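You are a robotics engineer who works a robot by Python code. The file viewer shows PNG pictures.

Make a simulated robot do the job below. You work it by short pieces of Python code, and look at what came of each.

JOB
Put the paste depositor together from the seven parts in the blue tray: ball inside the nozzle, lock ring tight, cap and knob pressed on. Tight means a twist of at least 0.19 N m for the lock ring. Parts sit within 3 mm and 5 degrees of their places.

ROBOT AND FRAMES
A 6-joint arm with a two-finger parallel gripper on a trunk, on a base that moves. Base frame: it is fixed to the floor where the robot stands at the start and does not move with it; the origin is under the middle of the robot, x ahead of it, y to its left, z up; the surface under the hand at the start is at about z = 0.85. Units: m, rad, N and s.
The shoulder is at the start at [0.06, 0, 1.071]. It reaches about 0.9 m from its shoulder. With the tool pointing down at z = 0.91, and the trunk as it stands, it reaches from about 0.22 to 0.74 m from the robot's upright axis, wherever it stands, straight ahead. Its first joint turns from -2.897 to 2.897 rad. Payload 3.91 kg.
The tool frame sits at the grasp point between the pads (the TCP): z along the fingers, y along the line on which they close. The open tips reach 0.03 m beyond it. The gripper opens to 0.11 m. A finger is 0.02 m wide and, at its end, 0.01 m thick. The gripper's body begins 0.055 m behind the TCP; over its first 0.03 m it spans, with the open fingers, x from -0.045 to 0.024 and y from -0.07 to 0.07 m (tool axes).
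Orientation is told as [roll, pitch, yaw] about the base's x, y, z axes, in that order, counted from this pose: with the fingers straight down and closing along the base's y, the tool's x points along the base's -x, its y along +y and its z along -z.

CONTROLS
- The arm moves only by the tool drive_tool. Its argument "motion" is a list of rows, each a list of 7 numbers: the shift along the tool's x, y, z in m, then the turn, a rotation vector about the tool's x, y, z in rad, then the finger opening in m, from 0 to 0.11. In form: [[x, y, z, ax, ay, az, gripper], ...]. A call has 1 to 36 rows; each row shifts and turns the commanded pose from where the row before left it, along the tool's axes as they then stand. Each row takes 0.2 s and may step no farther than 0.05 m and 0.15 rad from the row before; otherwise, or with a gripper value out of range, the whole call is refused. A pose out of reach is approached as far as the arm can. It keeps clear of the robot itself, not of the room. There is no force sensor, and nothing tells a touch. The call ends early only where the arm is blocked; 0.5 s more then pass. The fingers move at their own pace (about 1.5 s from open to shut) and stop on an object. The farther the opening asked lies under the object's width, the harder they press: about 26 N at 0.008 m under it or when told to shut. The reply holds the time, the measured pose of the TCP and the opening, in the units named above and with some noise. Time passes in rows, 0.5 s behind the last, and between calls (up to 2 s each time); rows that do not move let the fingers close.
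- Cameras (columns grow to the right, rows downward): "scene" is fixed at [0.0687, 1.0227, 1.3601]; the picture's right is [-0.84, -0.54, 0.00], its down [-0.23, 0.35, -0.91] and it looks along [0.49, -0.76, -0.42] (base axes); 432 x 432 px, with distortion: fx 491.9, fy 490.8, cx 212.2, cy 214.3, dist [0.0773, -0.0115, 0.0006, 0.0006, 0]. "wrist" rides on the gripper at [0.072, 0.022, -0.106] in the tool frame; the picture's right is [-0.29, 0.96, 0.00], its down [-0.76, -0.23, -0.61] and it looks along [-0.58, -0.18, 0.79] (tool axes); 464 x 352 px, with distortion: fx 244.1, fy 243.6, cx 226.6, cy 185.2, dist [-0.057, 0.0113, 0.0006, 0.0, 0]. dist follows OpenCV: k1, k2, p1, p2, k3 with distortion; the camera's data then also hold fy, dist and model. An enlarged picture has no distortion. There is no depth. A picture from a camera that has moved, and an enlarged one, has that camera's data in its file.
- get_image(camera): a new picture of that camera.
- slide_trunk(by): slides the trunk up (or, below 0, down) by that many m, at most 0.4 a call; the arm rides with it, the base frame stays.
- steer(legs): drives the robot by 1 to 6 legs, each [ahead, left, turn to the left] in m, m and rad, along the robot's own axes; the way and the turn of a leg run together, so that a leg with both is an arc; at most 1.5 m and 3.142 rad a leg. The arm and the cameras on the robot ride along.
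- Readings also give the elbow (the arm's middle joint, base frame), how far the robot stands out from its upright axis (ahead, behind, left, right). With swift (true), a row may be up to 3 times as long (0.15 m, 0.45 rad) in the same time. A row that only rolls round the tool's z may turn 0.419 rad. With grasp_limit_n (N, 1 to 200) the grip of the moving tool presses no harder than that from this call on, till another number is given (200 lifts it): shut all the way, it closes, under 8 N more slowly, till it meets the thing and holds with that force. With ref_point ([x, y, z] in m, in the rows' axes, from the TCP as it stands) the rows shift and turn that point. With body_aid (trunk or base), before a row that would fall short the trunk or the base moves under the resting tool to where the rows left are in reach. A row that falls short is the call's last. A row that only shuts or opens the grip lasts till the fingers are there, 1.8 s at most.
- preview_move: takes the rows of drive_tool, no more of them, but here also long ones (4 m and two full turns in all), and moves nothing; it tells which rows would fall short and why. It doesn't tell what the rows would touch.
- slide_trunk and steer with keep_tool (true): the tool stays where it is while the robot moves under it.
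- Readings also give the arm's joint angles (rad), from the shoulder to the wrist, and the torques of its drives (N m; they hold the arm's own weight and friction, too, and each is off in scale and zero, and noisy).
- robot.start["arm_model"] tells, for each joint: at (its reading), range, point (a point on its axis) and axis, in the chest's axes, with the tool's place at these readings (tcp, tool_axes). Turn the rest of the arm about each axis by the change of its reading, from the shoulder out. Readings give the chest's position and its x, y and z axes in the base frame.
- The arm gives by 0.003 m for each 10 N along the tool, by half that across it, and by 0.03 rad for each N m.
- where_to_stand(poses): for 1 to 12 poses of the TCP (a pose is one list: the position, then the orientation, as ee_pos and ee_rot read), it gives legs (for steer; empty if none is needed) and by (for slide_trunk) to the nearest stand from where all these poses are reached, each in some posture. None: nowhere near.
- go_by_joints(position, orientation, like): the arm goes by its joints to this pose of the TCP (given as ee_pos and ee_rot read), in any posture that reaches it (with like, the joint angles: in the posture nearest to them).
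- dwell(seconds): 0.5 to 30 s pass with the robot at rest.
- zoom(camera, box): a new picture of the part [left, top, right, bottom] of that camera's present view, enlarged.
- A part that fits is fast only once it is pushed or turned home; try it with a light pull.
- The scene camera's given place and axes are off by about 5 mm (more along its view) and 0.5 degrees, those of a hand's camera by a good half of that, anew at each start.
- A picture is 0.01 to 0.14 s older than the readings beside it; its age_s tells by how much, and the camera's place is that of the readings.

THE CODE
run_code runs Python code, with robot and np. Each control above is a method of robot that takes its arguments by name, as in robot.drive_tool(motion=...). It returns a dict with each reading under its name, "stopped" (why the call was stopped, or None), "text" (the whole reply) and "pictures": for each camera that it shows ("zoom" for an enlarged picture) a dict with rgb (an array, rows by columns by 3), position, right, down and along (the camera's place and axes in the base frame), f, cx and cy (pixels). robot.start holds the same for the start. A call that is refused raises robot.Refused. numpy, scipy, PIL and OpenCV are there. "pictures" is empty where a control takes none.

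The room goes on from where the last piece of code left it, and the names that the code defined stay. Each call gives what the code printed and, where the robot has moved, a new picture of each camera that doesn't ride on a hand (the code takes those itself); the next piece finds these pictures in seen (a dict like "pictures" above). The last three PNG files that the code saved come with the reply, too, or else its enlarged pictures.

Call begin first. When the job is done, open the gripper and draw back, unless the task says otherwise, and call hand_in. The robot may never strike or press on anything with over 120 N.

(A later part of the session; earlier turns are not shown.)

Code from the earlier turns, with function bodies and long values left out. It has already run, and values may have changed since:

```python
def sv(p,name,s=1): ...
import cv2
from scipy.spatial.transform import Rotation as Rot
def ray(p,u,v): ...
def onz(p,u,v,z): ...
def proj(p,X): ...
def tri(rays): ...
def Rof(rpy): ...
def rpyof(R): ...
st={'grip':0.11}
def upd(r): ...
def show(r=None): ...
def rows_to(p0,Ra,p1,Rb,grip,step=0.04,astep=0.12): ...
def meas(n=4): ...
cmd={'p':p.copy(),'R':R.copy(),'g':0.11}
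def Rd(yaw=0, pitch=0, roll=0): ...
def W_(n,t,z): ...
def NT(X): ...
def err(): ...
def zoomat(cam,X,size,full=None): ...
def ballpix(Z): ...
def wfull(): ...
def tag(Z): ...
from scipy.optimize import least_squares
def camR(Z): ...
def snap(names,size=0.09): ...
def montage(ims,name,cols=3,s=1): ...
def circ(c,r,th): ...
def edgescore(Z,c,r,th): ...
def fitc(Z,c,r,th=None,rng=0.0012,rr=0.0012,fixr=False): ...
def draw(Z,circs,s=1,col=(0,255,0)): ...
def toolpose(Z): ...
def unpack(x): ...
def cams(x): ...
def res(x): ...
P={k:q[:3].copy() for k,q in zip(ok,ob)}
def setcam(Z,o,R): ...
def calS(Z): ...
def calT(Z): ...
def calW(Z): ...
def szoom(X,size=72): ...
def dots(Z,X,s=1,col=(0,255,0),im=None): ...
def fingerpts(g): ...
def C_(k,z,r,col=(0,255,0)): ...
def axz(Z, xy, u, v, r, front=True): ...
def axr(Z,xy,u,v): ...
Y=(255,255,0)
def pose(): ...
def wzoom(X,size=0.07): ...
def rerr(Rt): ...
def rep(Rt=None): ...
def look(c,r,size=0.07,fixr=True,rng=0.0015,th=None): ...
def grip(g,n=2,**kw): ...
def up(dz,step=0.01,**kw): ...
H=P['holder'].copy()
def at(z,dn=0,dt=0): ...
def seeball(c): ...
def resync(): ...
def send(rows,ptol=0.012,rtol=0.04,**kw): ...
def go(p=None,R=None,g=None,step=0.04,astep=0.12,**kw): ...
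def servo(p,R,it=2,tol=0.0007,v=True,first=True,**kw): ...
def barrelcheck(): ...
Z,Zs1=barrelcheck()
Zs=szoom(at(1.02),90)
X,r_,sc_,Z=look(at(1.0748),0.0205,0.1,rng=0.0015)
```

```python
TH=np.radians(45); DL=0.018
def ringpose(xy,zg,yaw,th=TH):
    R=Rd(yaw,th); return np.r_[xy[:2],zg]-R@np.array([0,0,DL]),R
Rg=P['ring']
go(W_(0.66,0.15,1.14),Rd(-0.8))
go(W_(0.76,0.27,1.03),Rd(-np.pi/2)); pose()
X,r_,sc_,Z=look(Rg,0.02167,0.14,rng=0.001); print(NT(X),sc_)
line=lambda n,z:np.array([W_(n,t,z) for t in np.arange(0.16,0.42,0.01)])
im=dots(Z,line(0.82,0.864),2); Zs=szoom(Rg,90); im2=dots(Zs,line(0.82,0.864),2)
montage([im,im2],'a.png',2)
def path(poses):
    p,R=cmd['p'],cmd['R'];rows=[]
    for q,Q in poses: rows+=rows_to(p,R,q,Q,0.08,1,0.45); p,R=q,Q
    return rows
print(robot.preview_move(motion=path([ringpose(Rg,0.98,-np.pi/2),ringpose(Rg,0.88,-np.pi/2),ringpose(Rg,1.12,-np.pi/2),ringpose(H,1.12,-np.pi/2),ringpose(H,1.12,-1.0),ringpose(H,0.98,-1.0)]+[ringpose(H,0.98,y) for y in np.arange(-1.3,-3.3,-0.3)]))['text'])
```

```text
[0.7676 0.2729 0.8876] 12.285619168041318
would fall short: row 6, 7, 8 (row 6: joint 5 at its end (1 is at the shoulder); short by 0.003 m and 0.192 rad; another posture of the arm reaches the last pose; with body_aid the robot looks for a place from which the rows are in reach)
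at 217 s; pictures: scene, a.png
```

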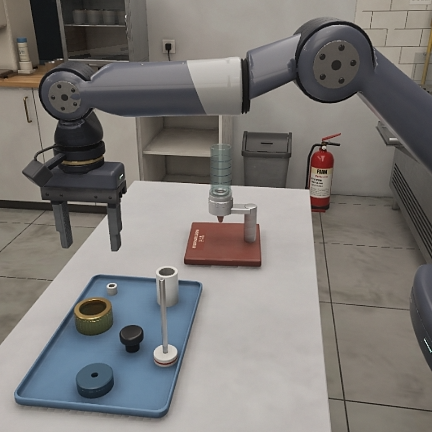

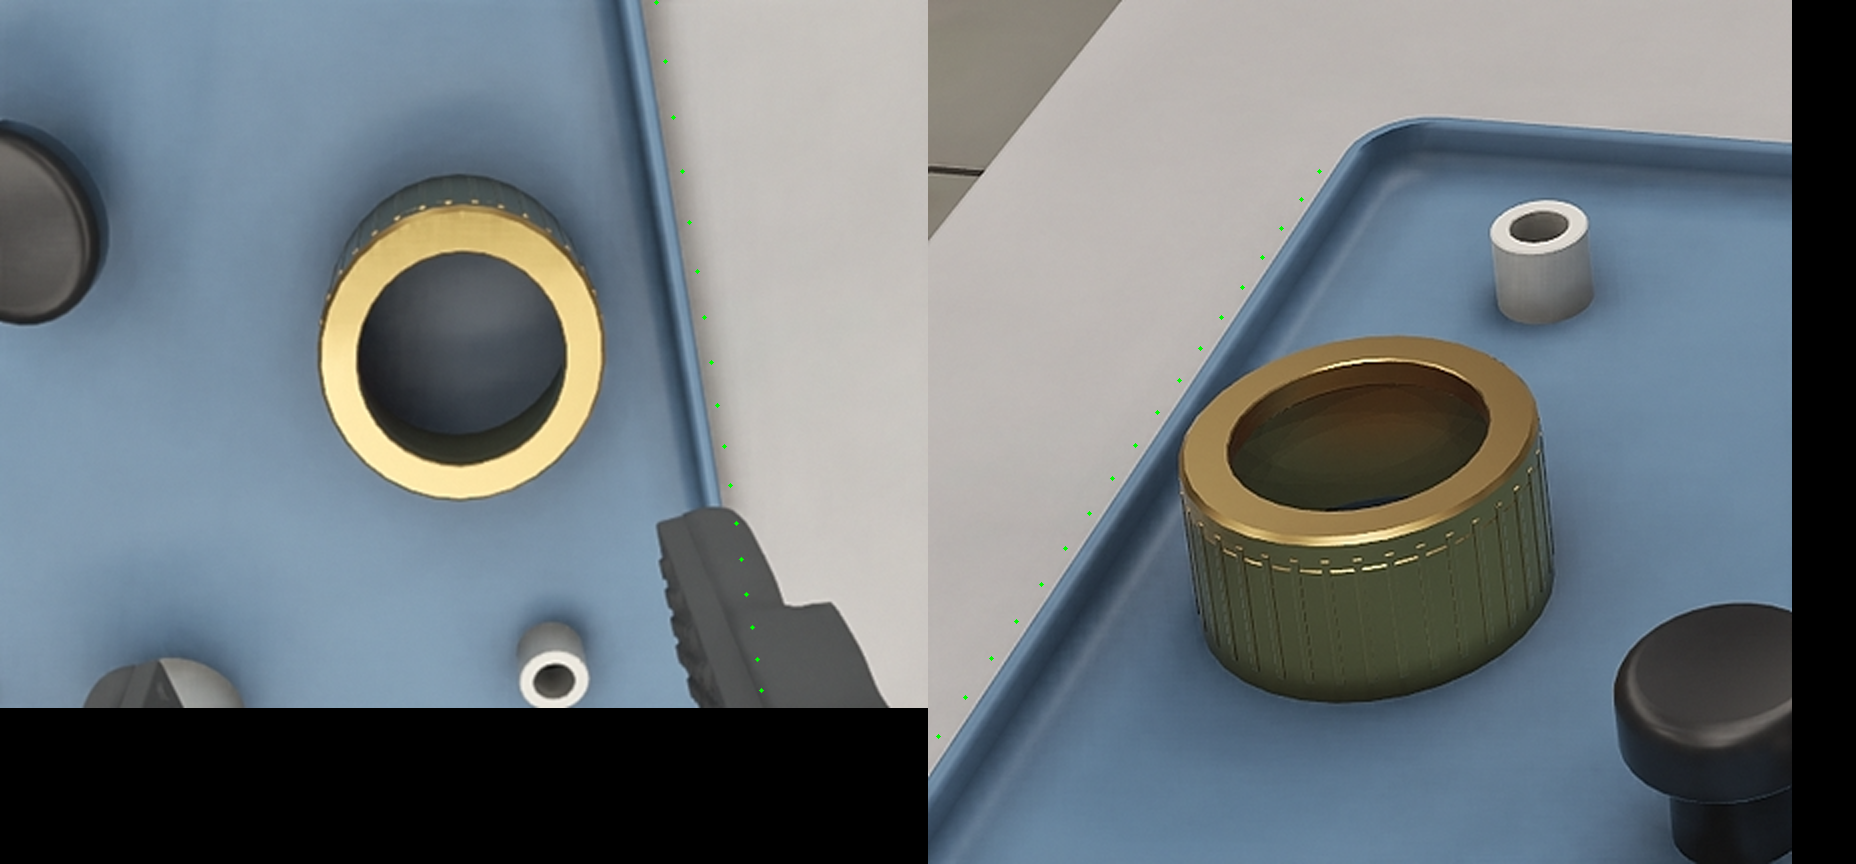

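```python
AM=robot.start['arm_model']; q0=np.array(AM['at']); AX=np.array(AM['axis']); PT=np.array(AM['point'])
def fk(q,full=False):
    Rr=np.eye(3);tt=np.zeros(3);pts=[];axs=[]
    for i in range(7):
        pts.append(Rr@PT[i]+tt);axs.append(Rr@AX[i])
        if i==2: continue
        Ri=Rot.from_rotvec(AX[i]/np.linalg.norm(AX[i])*(q[i]-q0[i])).as_matrix(); ti=PT[i]-Ri@PT[i]
        tt=Rr@ti+tt; Rr=Rr@Ri
    cp=np.array(st['r']['chest position']); cR=np.array(st['r']['chest axes']).T
    p=cp+cR@(Rr@np.array(AM['tcp'])+tt); R=cR@Rr@np.array(AM['tool_axes']).T
    if full: return p,R,cp+np.array(pts)@cR.T,np.array(axs)@cR.T
    return p,R
def ik(p,R,qi):
    idx=[0,1,3,4,5,6]
    def f(x):
        q=np.zeros(7);q[idx]=x;a,b=fk(q); return np.r_[a-p,0.2*Rot.from_matrix(b@R.T).as_rotvec()]
    s=least_squares(f,np.array(qi)[idx]); q=np.zeros(7);q[idx]=s.x; return q,np.linalg.norm(s.fun)
q=np.array(st['r']['joint angles']); print(fk(q)[0],st['tp'])
for nm,ps in [('pick',ringpose(Rg,0.882,-np.pi/2)),('up',ringpose(Rg,1.12,-np.pi/2))]+[(f'H z{z} y{y:.1f}',ringpose(H,z,y)) for z in (1.12,0.98) for y in (np.arange(-1.2,-3.5,-0.3) if z>1 else np.arange(-3.3,-0.9,0.3))]:
    q,e=ik(*ps,q); print(nm,q.round(2),round(e,4),NT(fk(q,True)[2][5]))
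```

```text
[0.5795 0.5589 1.0278] [0.5794 0.5597 1.0274]
pick [0.09 1.31 0.   0.65 0.8  1.36 1.23] 0.0 [0.7679 0.1151 1.0397]
up [0.09 1.07 0.   0.38 0.79 1.71 1.59] 0.0 [0.7679 0.1151 1.2777]
H z1.12 y-1.2 [0.58 1.   0.   0.52 0.55 2.22 0.82] 0.0 [ 0.6531 -0.1712  1.2777]
H z1.12 y-1.5 [0.63 0.88 0.   0.74 0.64 2.01 0.99] 0.0 [ 0.6072 -0.1816  1.2777]
H z1.12 y-1.8 [0.68 0.76 0.   0.96 0.71 1.78 1.14] 0.0 [ 0.5602 -0.1778  1.2777]
H z1.12 y-2.1 [0.7  0.63 0.   1.16 0.77 1.54 1.29] 0.0 [ 0.5164 -0.1604  1.2777]
H z1.12 y-2.4 [0.71 0.51 0.   1.35 0.82 1.28 1.44] 0.0 [ 0.4798 -0.1308  1.2777]
H z1.12 y-2.7 [0.68 0.39 0.   1.51 0.85 1.02 1.63] 0.0 [ 0.4535 -0.0916  1.2777]
H z1.12 y-3.0 [0.61 0.3  0.   1.64 0.8  0.74 1.91] 0.0 [ 0.44   -0.0465  1.2777]
H z1.12 y-3.3 [0.5  0.24 0.   1.72 0.53 0.49 2.42] 0.0 [0.4404 0.0006 1.2777]
H z0.98 y-3.3 [0.5  0.5  0.   1.89 1.59 0.24 1.31] 0.0 [0.4404 0.0006 1.1377]
H z0.98 y-3.0 [0.61 0.55 0.   1.8  1.3  0.53 1.3 ] 0.0 [ 0.44   -0.0465  1.1377]
H z0.98 y-2.7 [0.68 0.62 0.   1.67 1.1  0.8  1.23] 0.0 [ 0.4535 -0.0917  1.1377]
H z0.98 y-2.4 [0.71 0.71 0.   1.51 0.94 1.05 1.14] 0.0 [ 0.4798 -0.1308  1.1377]
H z0.98 y-2.1 [0.7  0.81 0.   1.32 0.81 1.3  1.04] 0.0 [ 0.5164 -0.1604  1.1377]
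H z0.98 y-1.8 [0.68 0.91 0.   1.12 0.69 1.53 0.93] 0.0 [ 0.5602 -0.1778  1.1377]
H z0.98 y-1.5 [0.63 1.02 0.   0.93 0.58 1.74 0.8 ] 0.0 [ 0.6072 -0.1816  1.1377]
H z0.98 y-1.2 [0.58 1.11 0.   0.74 0.46 1.94 0.64] 0.0 [ 0.6531 -0.1712  1.1377]
at 217 s; pictures: none, as the robot has not moved
```

```python
YP=-np.pi/2
go(*ringpose(Rg,1.0,YP),g=0.071)
tp,Rt=ringpose(Rg,0.925,YP); go(tp,Rt,step=0.015); pose(); rep(Rt)
def gp(): return st['tp']+st['tR']@np.array([0,0,DL])
X,r_,sc_,Z=look(Rg,0.02167,0.11,rng=0.001); print(NT(X),'ring-gp',NT(X-gp())*1000,sc_)
montage([draw(Z,[(X,r_)],2),cv2.resize(szoom(Rg+[0,0,0.04],150)['rgb'],None,fx=2,fy=2)],'a.png',2)
```

```text
tool [0.7672 0.2619 0.9374] -cmd mm [-0.6799  1.8524 -0.3739] rot mrad [ 0.2968  0.3244 -0.1324] gap 0.0714 tau [0.31, -22.29, -0.6, -7.69, 0.78, 0.32, 0.21]
[0.7677 0.2727 0.8876] ring-gp [  0.4843  -1.9319 -37.0673] 12.517272137234743
at 221 s; pictures: scene, a.png
```

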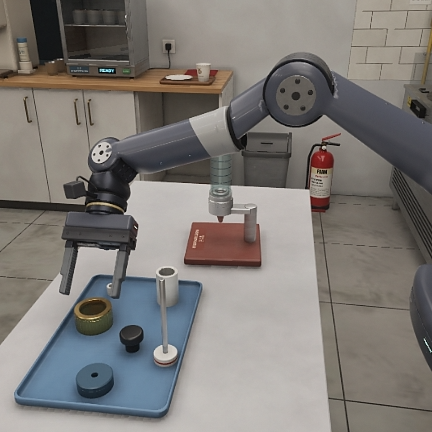

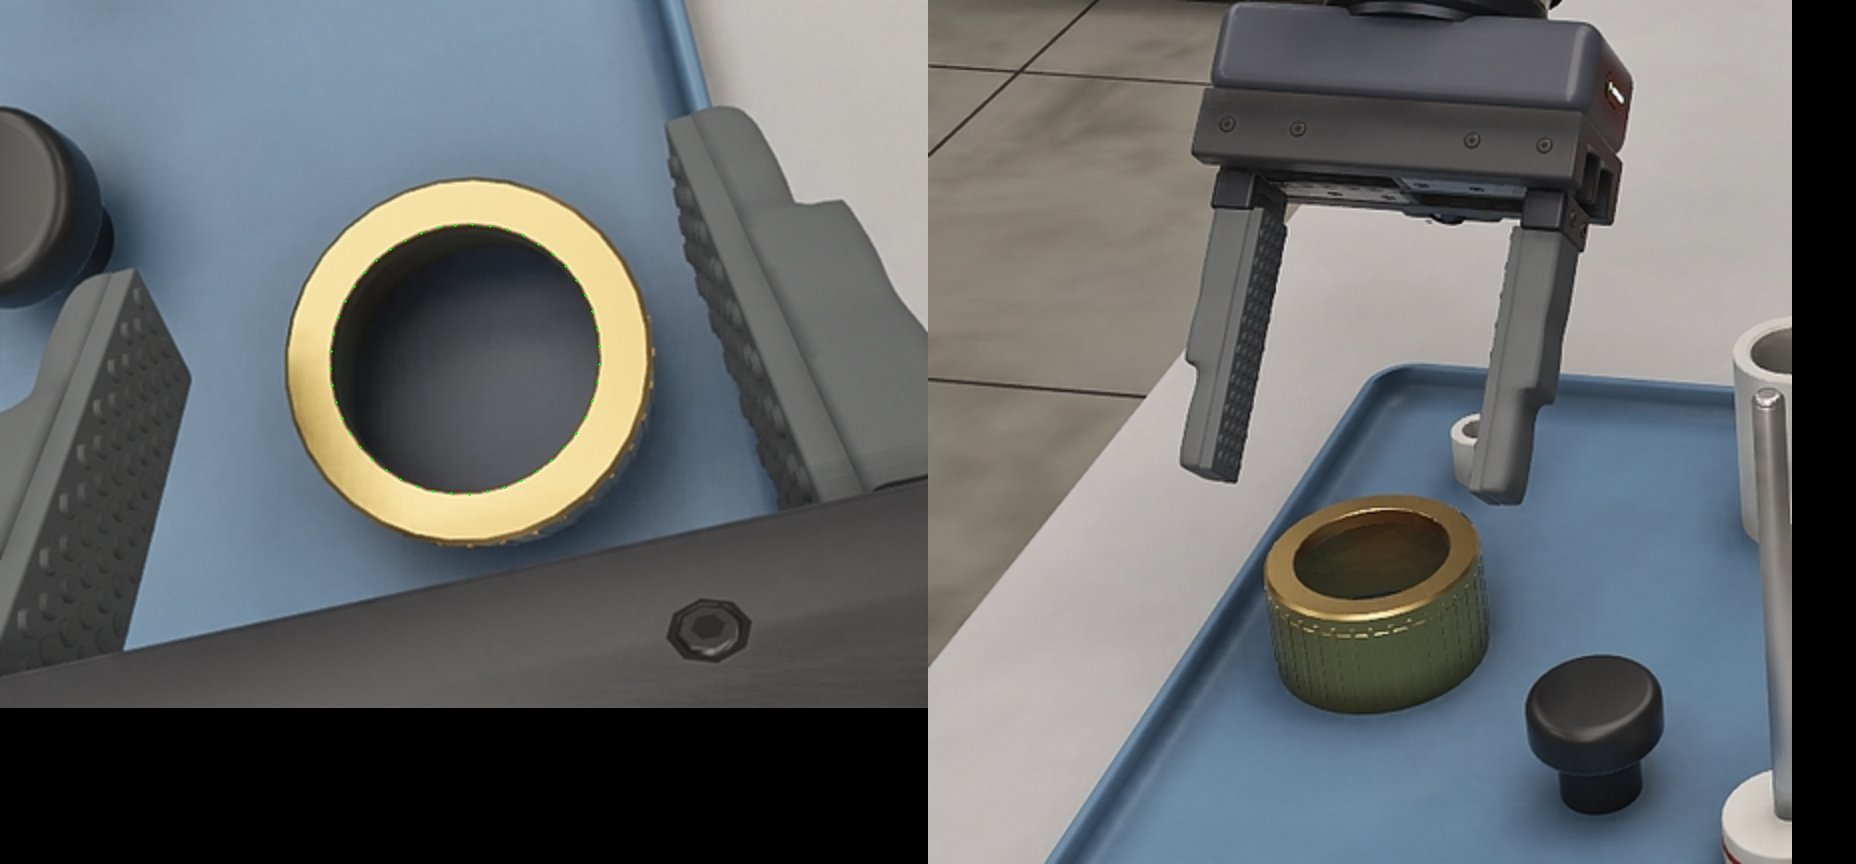

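```python
go(cmd['p']+W_(0.0004,-0.0015,-0.025),step=0.008); pose(); rep(Rt)
go(cmd['p']+(np.r_[Rg[:2],0.8815]-gp())*[0.6,0.6,1],step=0.005); pose(); rep(Rt)
X,r_,sc_,Z=look(Rg,0.02167,0.11,rng=0.001); print(NT(X),'ring-gp',NT(X-gp())*1000,sc_)
montage([draw(Z,[(X,r_)],2),cv2.resize(szoom(Rg+[0,0,0.02],150)['rgb'],None,fx=2,fy=2)],'a.png',2)
```

```text
tool [0.7668 0.2596 0.9125] -cmd mm [-1.5112  1.0486 -0.18  ] rot mrad [ 1.0984 -1.1061  0.5014] gap 0.0714 tau [0.24, -22.38, -0.6, -7.47, 0.77, 0.31, 0.19]
tool [0.7688 0.2604 0.8945] -cmd mm [-0.1462  1.6261  0.0592] rot mrad [ 1.6644 -1.259  -0.4623] gap 0.0714 tau [-0.22, -22.5, -0.34, -7.42, 0.76, 0.33, 0.17]
[0.7681 0.2726 0.8876] ring-gp [-0.7061 -0.5727  5.816 ] 12.423398910792887
at 224 s; pictures: scene, a.png
```

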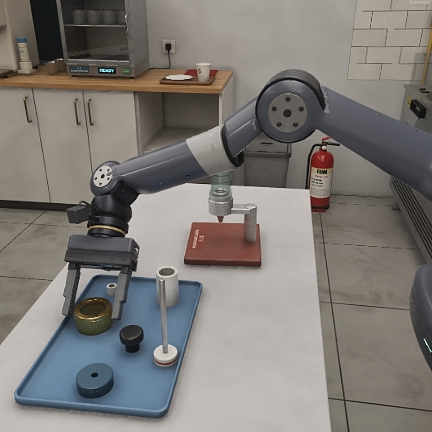

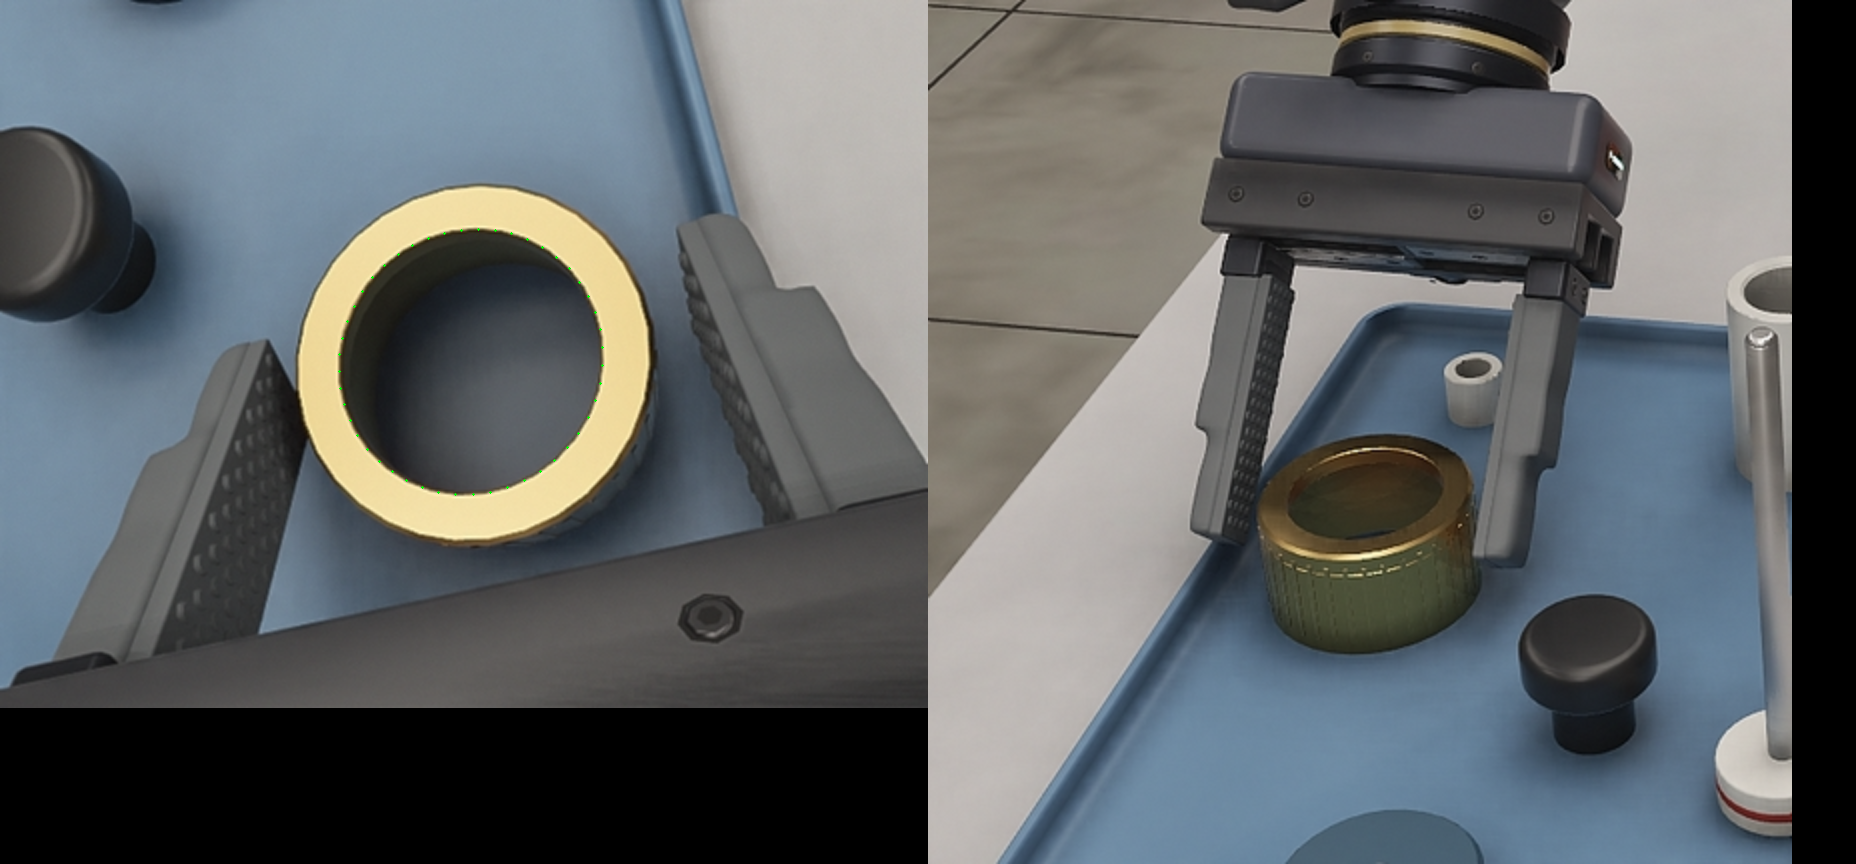

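```python
go(cmd['p']+W_(-0.0004,-0.0003,-0.001),step=0.005)
print(grip(0.064,1),grip(0.0,7,grasp_limit_n=26)); pose(); rep(Rt)
X,r_,sc_,Z=look(Rg,0.02167,0.11,rng=0.001); print(NT(X),'ring-gp',NT(X-gp())*1000,sc_)
RT=st['tR'].T@(X-st['tp']); RA=st['tR'].T@np.array([0,0,1.]); print(RT,RA)
up(0.02,0.005); pose(); rep(Rt)
up(0.225,0.025); pose(); rep(Rt)
c=st['tp']+st['tR']@RT
X,r_,sc_,Z=look(c,0.02167,0.11,rng=0.001); print('slip',NT(X-c)*1000,sc_)
montage([draw(Z,[(X,r_)],2),draw(szoom(X-[0,0,0.015],72),[(X,r_),(X-[0,0,0.0015],0.0296),(X-[0,0,0.0325],0.0296)],2)],'a.png',2)
```

```text
0.0643 0.0591
tool [0.769  0.2583 0.8927] -cmd mm [ 0.4029 -0.1867 -0.6975] rot mrad [-0.6321  0.6662 -1.6469] gap 0.0591 tau [-0.15, -22.74, -0.44, -7.51, 0.88, 0.34, 0.2]
[0.7693 0.2708 0.8876] ring-gp [ 0.3342 -0.1742  7.6021] 11.831857039751613
[0.0052 0.0003 0.0125] [ 0.7067 -0.0007 -0.7076]
tool [0.7682 0.2599 0.9139] -cmd mm [-0.3879  1.4325  0.4983] rot mrad [ 0.774   3.1952 -0.5959] gap 0.0591 tau [-0.23, -23.37, -0.62, -8.08, 1.08, 0.42, 0.18]
tool [0.7687 0.261  1.1397] -cmd mm [0.1581 2.49   1.2891] rot mrad [-0.0819  3.3142  0.0109] gap 0.0591 tau [0.21, -22.81, -0.56, -8.58, 1.09, -0.03, 0.17]
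slip [ 0.0178 -0.0234  0.    ] 10.854938396151063
at 232 s; pictures: scene, a.png
```

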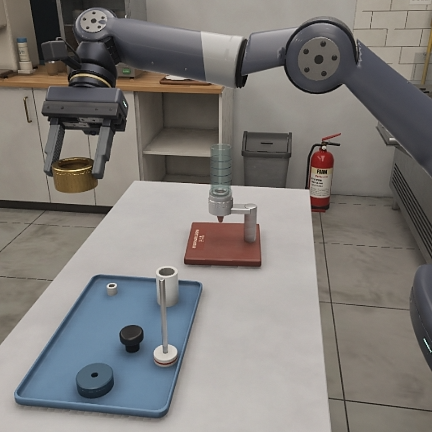

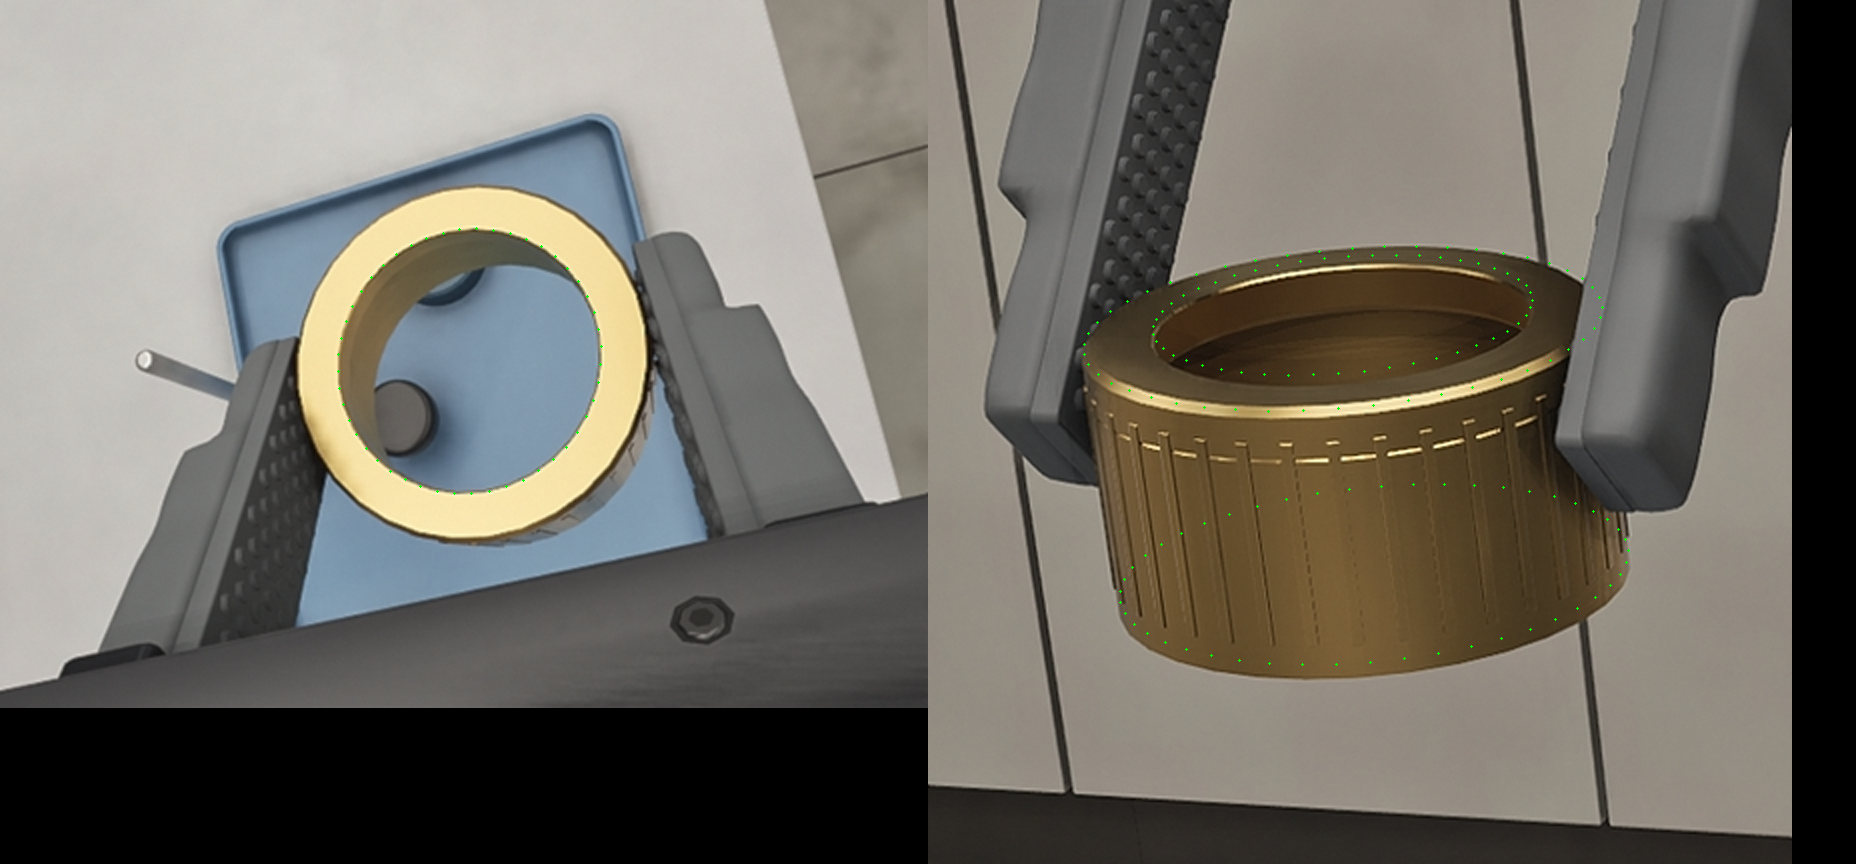

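```python
def rpose(c,yaw):
    R=Rd(yaw,TH); return np.array(c)-R@RT,R
BT=at(1.075,0.0007,0)
YS=-1.8
go(*rpose(W_(0.66,0.10,1.135),YS),step=0.025)
go(*rpose(np.r_[BT[:2],1.135],YS),step=0.02)
Rt=Rd(YS,TH)
def ringc(): return st['tp']+st['tR']@RT
pose(); rep(Rt)
go(cmd['p']+(np.r_[BT[:2],1.113]-ringc())*[0.7,0.7,1],step=0.006); pose(); rep(Rt)
def ringcheck(zb=1.075):
    c=ringc(); Z=wzoom(c,0.09); X,r_,sc_=fitc(Z,c,0.02167,fixr=True,rng=0.0006)
    print('ring-BT',NT(c-BT)*1000,'slip',NT(X-c)*1000,'axis',NT(st['tR']@RA))
    Zs=szoom(c-[0,0,0.025],60)
    cs=[(c,0.02167),(BT,0.0207,Y)]
    montage([draw(Z,cs,2),draw(Zs,cs+[(c-[0,0,0.033],0.0296)],2)],'a.png',2); return Z,Zs
Z,Zs=ringcheck()
```

```text
tool [ 0.594  -0.0387  1.1404] -cmd mm [ 0.4883 -2.2736  0.2984] rot mrad [3.9819 2.3556 1.3511] gap 0.0591 tau [-0.03, -18.63, -0.81, -8.31, 1.03, 0.55, 0.15]
tool [ 0.594  -0.0355  1.1182] -cmd mm [ 0.7895 -0.6145  0.4413] rot mrad [4.847  1.2397 0.7014] gap 0.0591 tau [0.28, -17.99, -1.04, -8.49, 1.02, 0.57, 0.17]
ring-BT [ 0.4527  0.9868 38.157 ] slip [ 0.0148 -0.035   0.    ] axis [ 0.0004 -0.0053  1.    ]
at 238 s; pictures: scene, a.png
```

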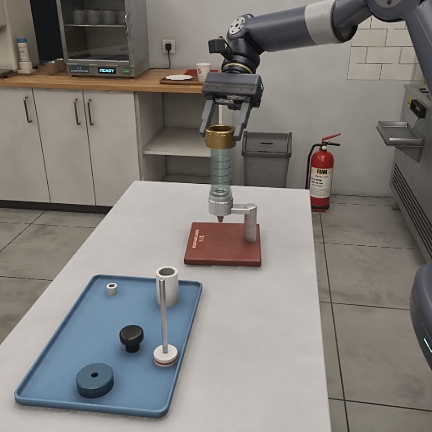

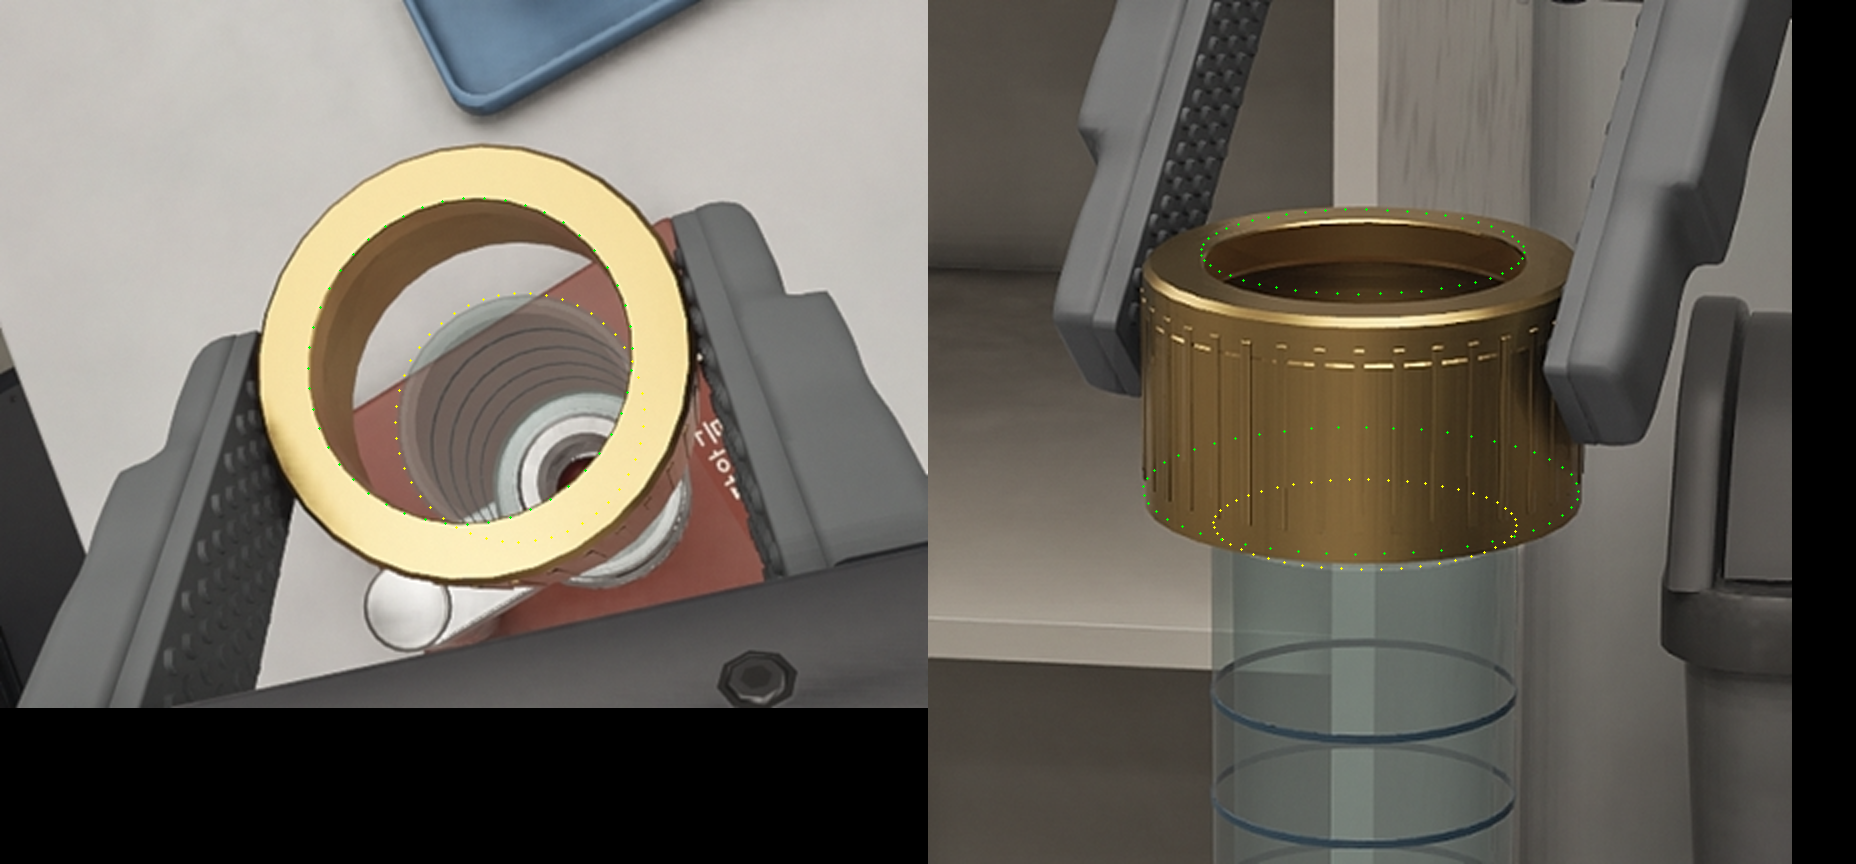

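```python
go(cmd['p']+W_(-0.0003,-0.0007,-0.0285),step=0.005); pose(); rep(Rt)
Z,Zs=ringcheck()
Z2=wzoom(ringc(),0.055)
montage([draw(Z2,[(ringc(),0.02167),(BT,0.0207,Y)],2),cv2.resize(Z2['rgb'],None,fx=2,fy=2),draw(Zs,[(ringc(),0.02167),(BT,0.0207,Y),(ringc()-[0,0,0.033],0.0296)],2)],'a.png',2)
```

```text
tool [ 0.5917 -0.0342  1.09  ] -cmd mm [-1.1853  1.3325  0.7489] rot mrad [5.0477 1.8026 0.6129] gap 0.0591 tau [0.17, -18.5, -0.06, -8.16, 0.99, 0.69, 0.18]
ring-BT [-1.8238  2.2344  9.9652] slip [ 0.0085 -0.0487  0.    ] axis [ 0.001  -0.0055  1.    ]
at 241 s; pictures: scene, a.png
```

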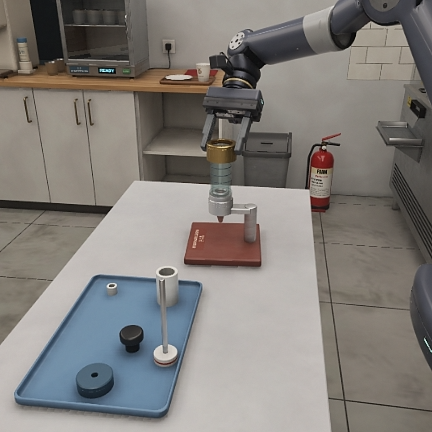

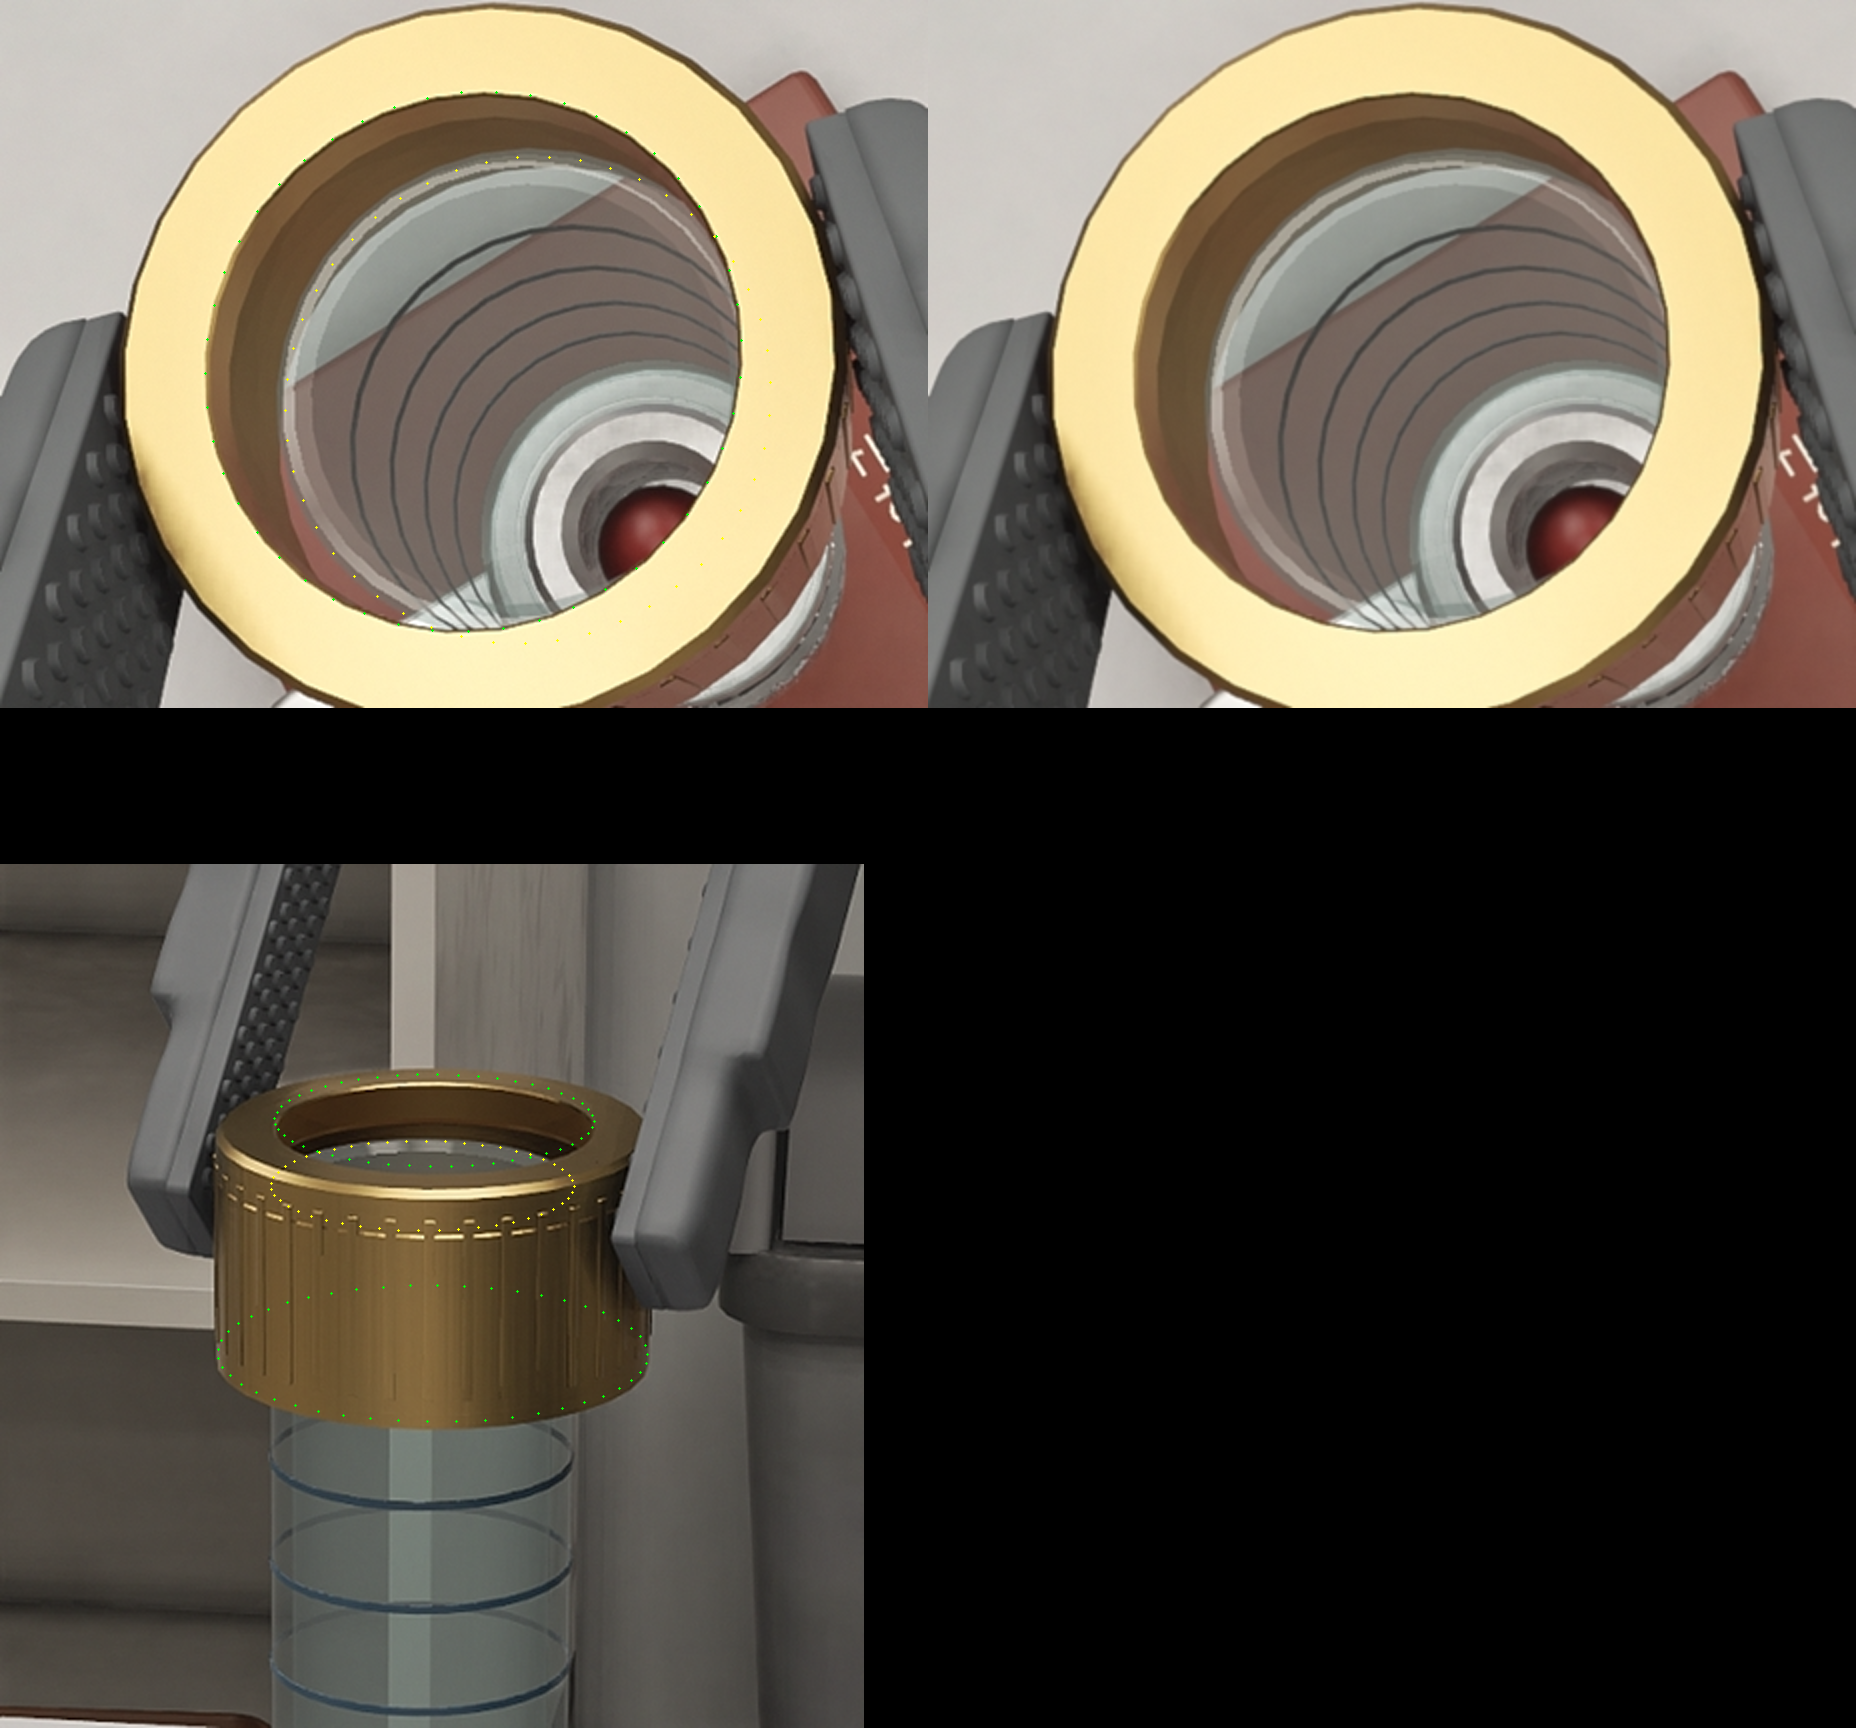

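```python
def visarc(Z,cb,rb,c,r):
    th=np.linspace(0,2*np.pi,160,endpoint=False); q=circ(cb,rb,th); o=Z['position']
    w=o+(q-o)*((c[2]-o[2])/(q[:,2]-o[2]))[:,None]
    return th[np.linalg.norm((w-c)[:,:2],axis=1)<r-0.0012]
def ringoff():
    c=ringc(); Z=wzoom(c,0.055); th=visarc(Z,BT,0.0208,c,0.02167)
    X,r_,sc_=fitc(Z,BT,0.0208,th=th,fixr=True,rng=0.0008)
    print('ring-BT',NT(c-BT)*1000,'ring-seen barrel',NT(c-X)*1000,round(sc_,2),len(th)); st['im']=draw(Z,[(c,0.02167),(X,r_,Y)],2); return c-X
e=ringoff()
for i in range(4):
    if np.linalg.norm(e[:2])<0.0005: break
    go(cmd['p']-e*[0.6,0.6,0]); pose(); e=ringoff()
Zs=szoom(ringc()-[0,0,0.025],60)
montage([st['im'],cv2.resize(Zs['rgb'],None,fx=2,fy=2)],'a.png',2)
```

```text
ring-BT [-1.8238  2.2344  9.9652] ring-seen barrel [-1.9973  1.6194  9.9652] 6.43 82
ring-BT [-1.1371  0.1403  8.5596] ring-seen barrel [-1.1489  1.4536  8.5596] 5.26 90
ring-BT [ 1.6184 -0.0387  8.1428] ring-seen barrel [0.8068 0.6986 8.1428] 5.13 95
ring-BT [1.5929 0.0277 8.1429] ring-seen barrel [0.8096 0.7073 8.1429] 4.83 94
ring-BT [-1.5033 -1.0167  8.0479] ring-seen barrel [-1.2895 -1.062   8.0479] 5.19 93
at 245 s; pictures: scene, a.png
```

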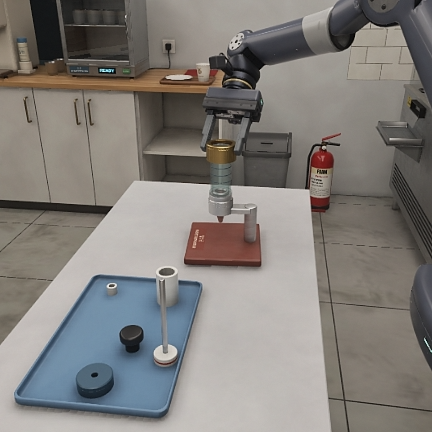

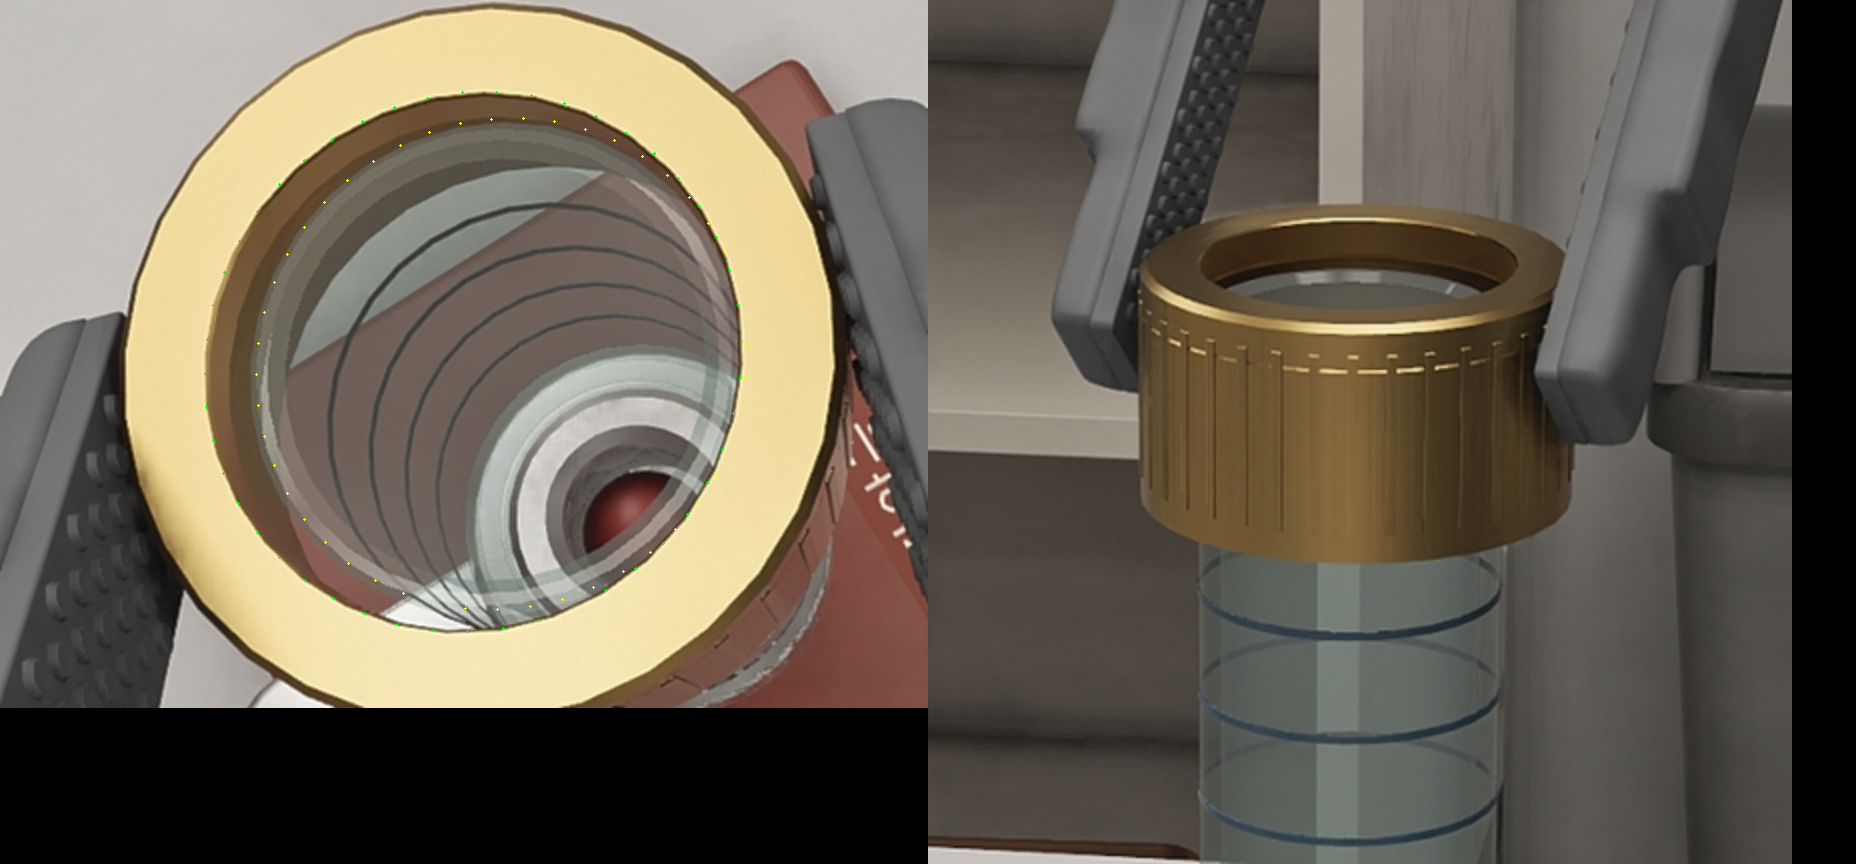

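```python
go(cmd['p']+W_(0.0007,0.0005,-0.001)); pose(); rep(Rt); e=ringoff()
ims=[st['im']]
for i in range(3):
    if np.linalg.norm(e[:2])>0.0009: d=-e*[0.4,0.4,0]+[0,0,-0.001]
    else: d=np.array([0,0,-0.002])
    go(cmd['p']+d); pose(); rep(Rt); e=ringoff(); ims.append(st['im'])
    if st['tp'][2]-cmd['p'][2]>0.002: break
Zs=szoom(ringc()-[0,0,0.025],60)
montage([ims[-1],cv2.resize(Zs['rgb'],None,fx=2,fy=2)],'a.png',2)
```

```text
tool [ 0.5945 -0.0367  1.087 ] -cmd mm [-0.0428  1.0985 -1.2648] rot mrad [4.0391 1.9478 1.082 ] gap 0.0591 tau [-0.25, -18.69, -0.46, -8.25, 1.0, 0.64, 0.18]
ring-BT [ 0.9301 -0.1905  6.9388] ring-seen barrel [0.4916 0.545  6.9388] 4.93 96
tool [ 0.5943 -0.037   1.0859] -cmd mm [-0.2433  0.7292 -0.3533] rot mrad [4.716  2.1347 1.3013] gap 0.0591 tau [0.14, -18.98, -0.5, -7.93, 0.99, 0.6, 0.25]
ring-BT [ 0.726  -0.5557  5.858 ] ring-seen barrel [1.5685 0.439  5.858 ] 5.47 101
tool [ 0.5934 -0.0369  1.0846] -cmd mm [-0.5223  1.0521 -0.6625] rot mrad [3.9344 2.4127 0.3798] gap 0.0591 tau [0.08, -18.47, -0.33, -7.96, 0.98, 0.62, 0.19]
ring-BT [-0.1707 -0.4152  4.5383] ring-seen barrel [-0.5581  0.8972  4.5383] 6.34 93
tool [ 0.5934 -0.0373  1.0844] -cmd mm [-0.7553  1.033   0.0884] rot mrad [3.977  2.4469 0.3775] gap 0.0591 tau [-0.13, -18.43, -0.25, -7.99, 1.03, 0.66, 0.17]
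ring-BT [-0.1806 -0.793   4.2897] ring-seen barrel [-0.1531  0.59    4.2897] 6.37 98
at 249 s; pictures: scene, a.png
```

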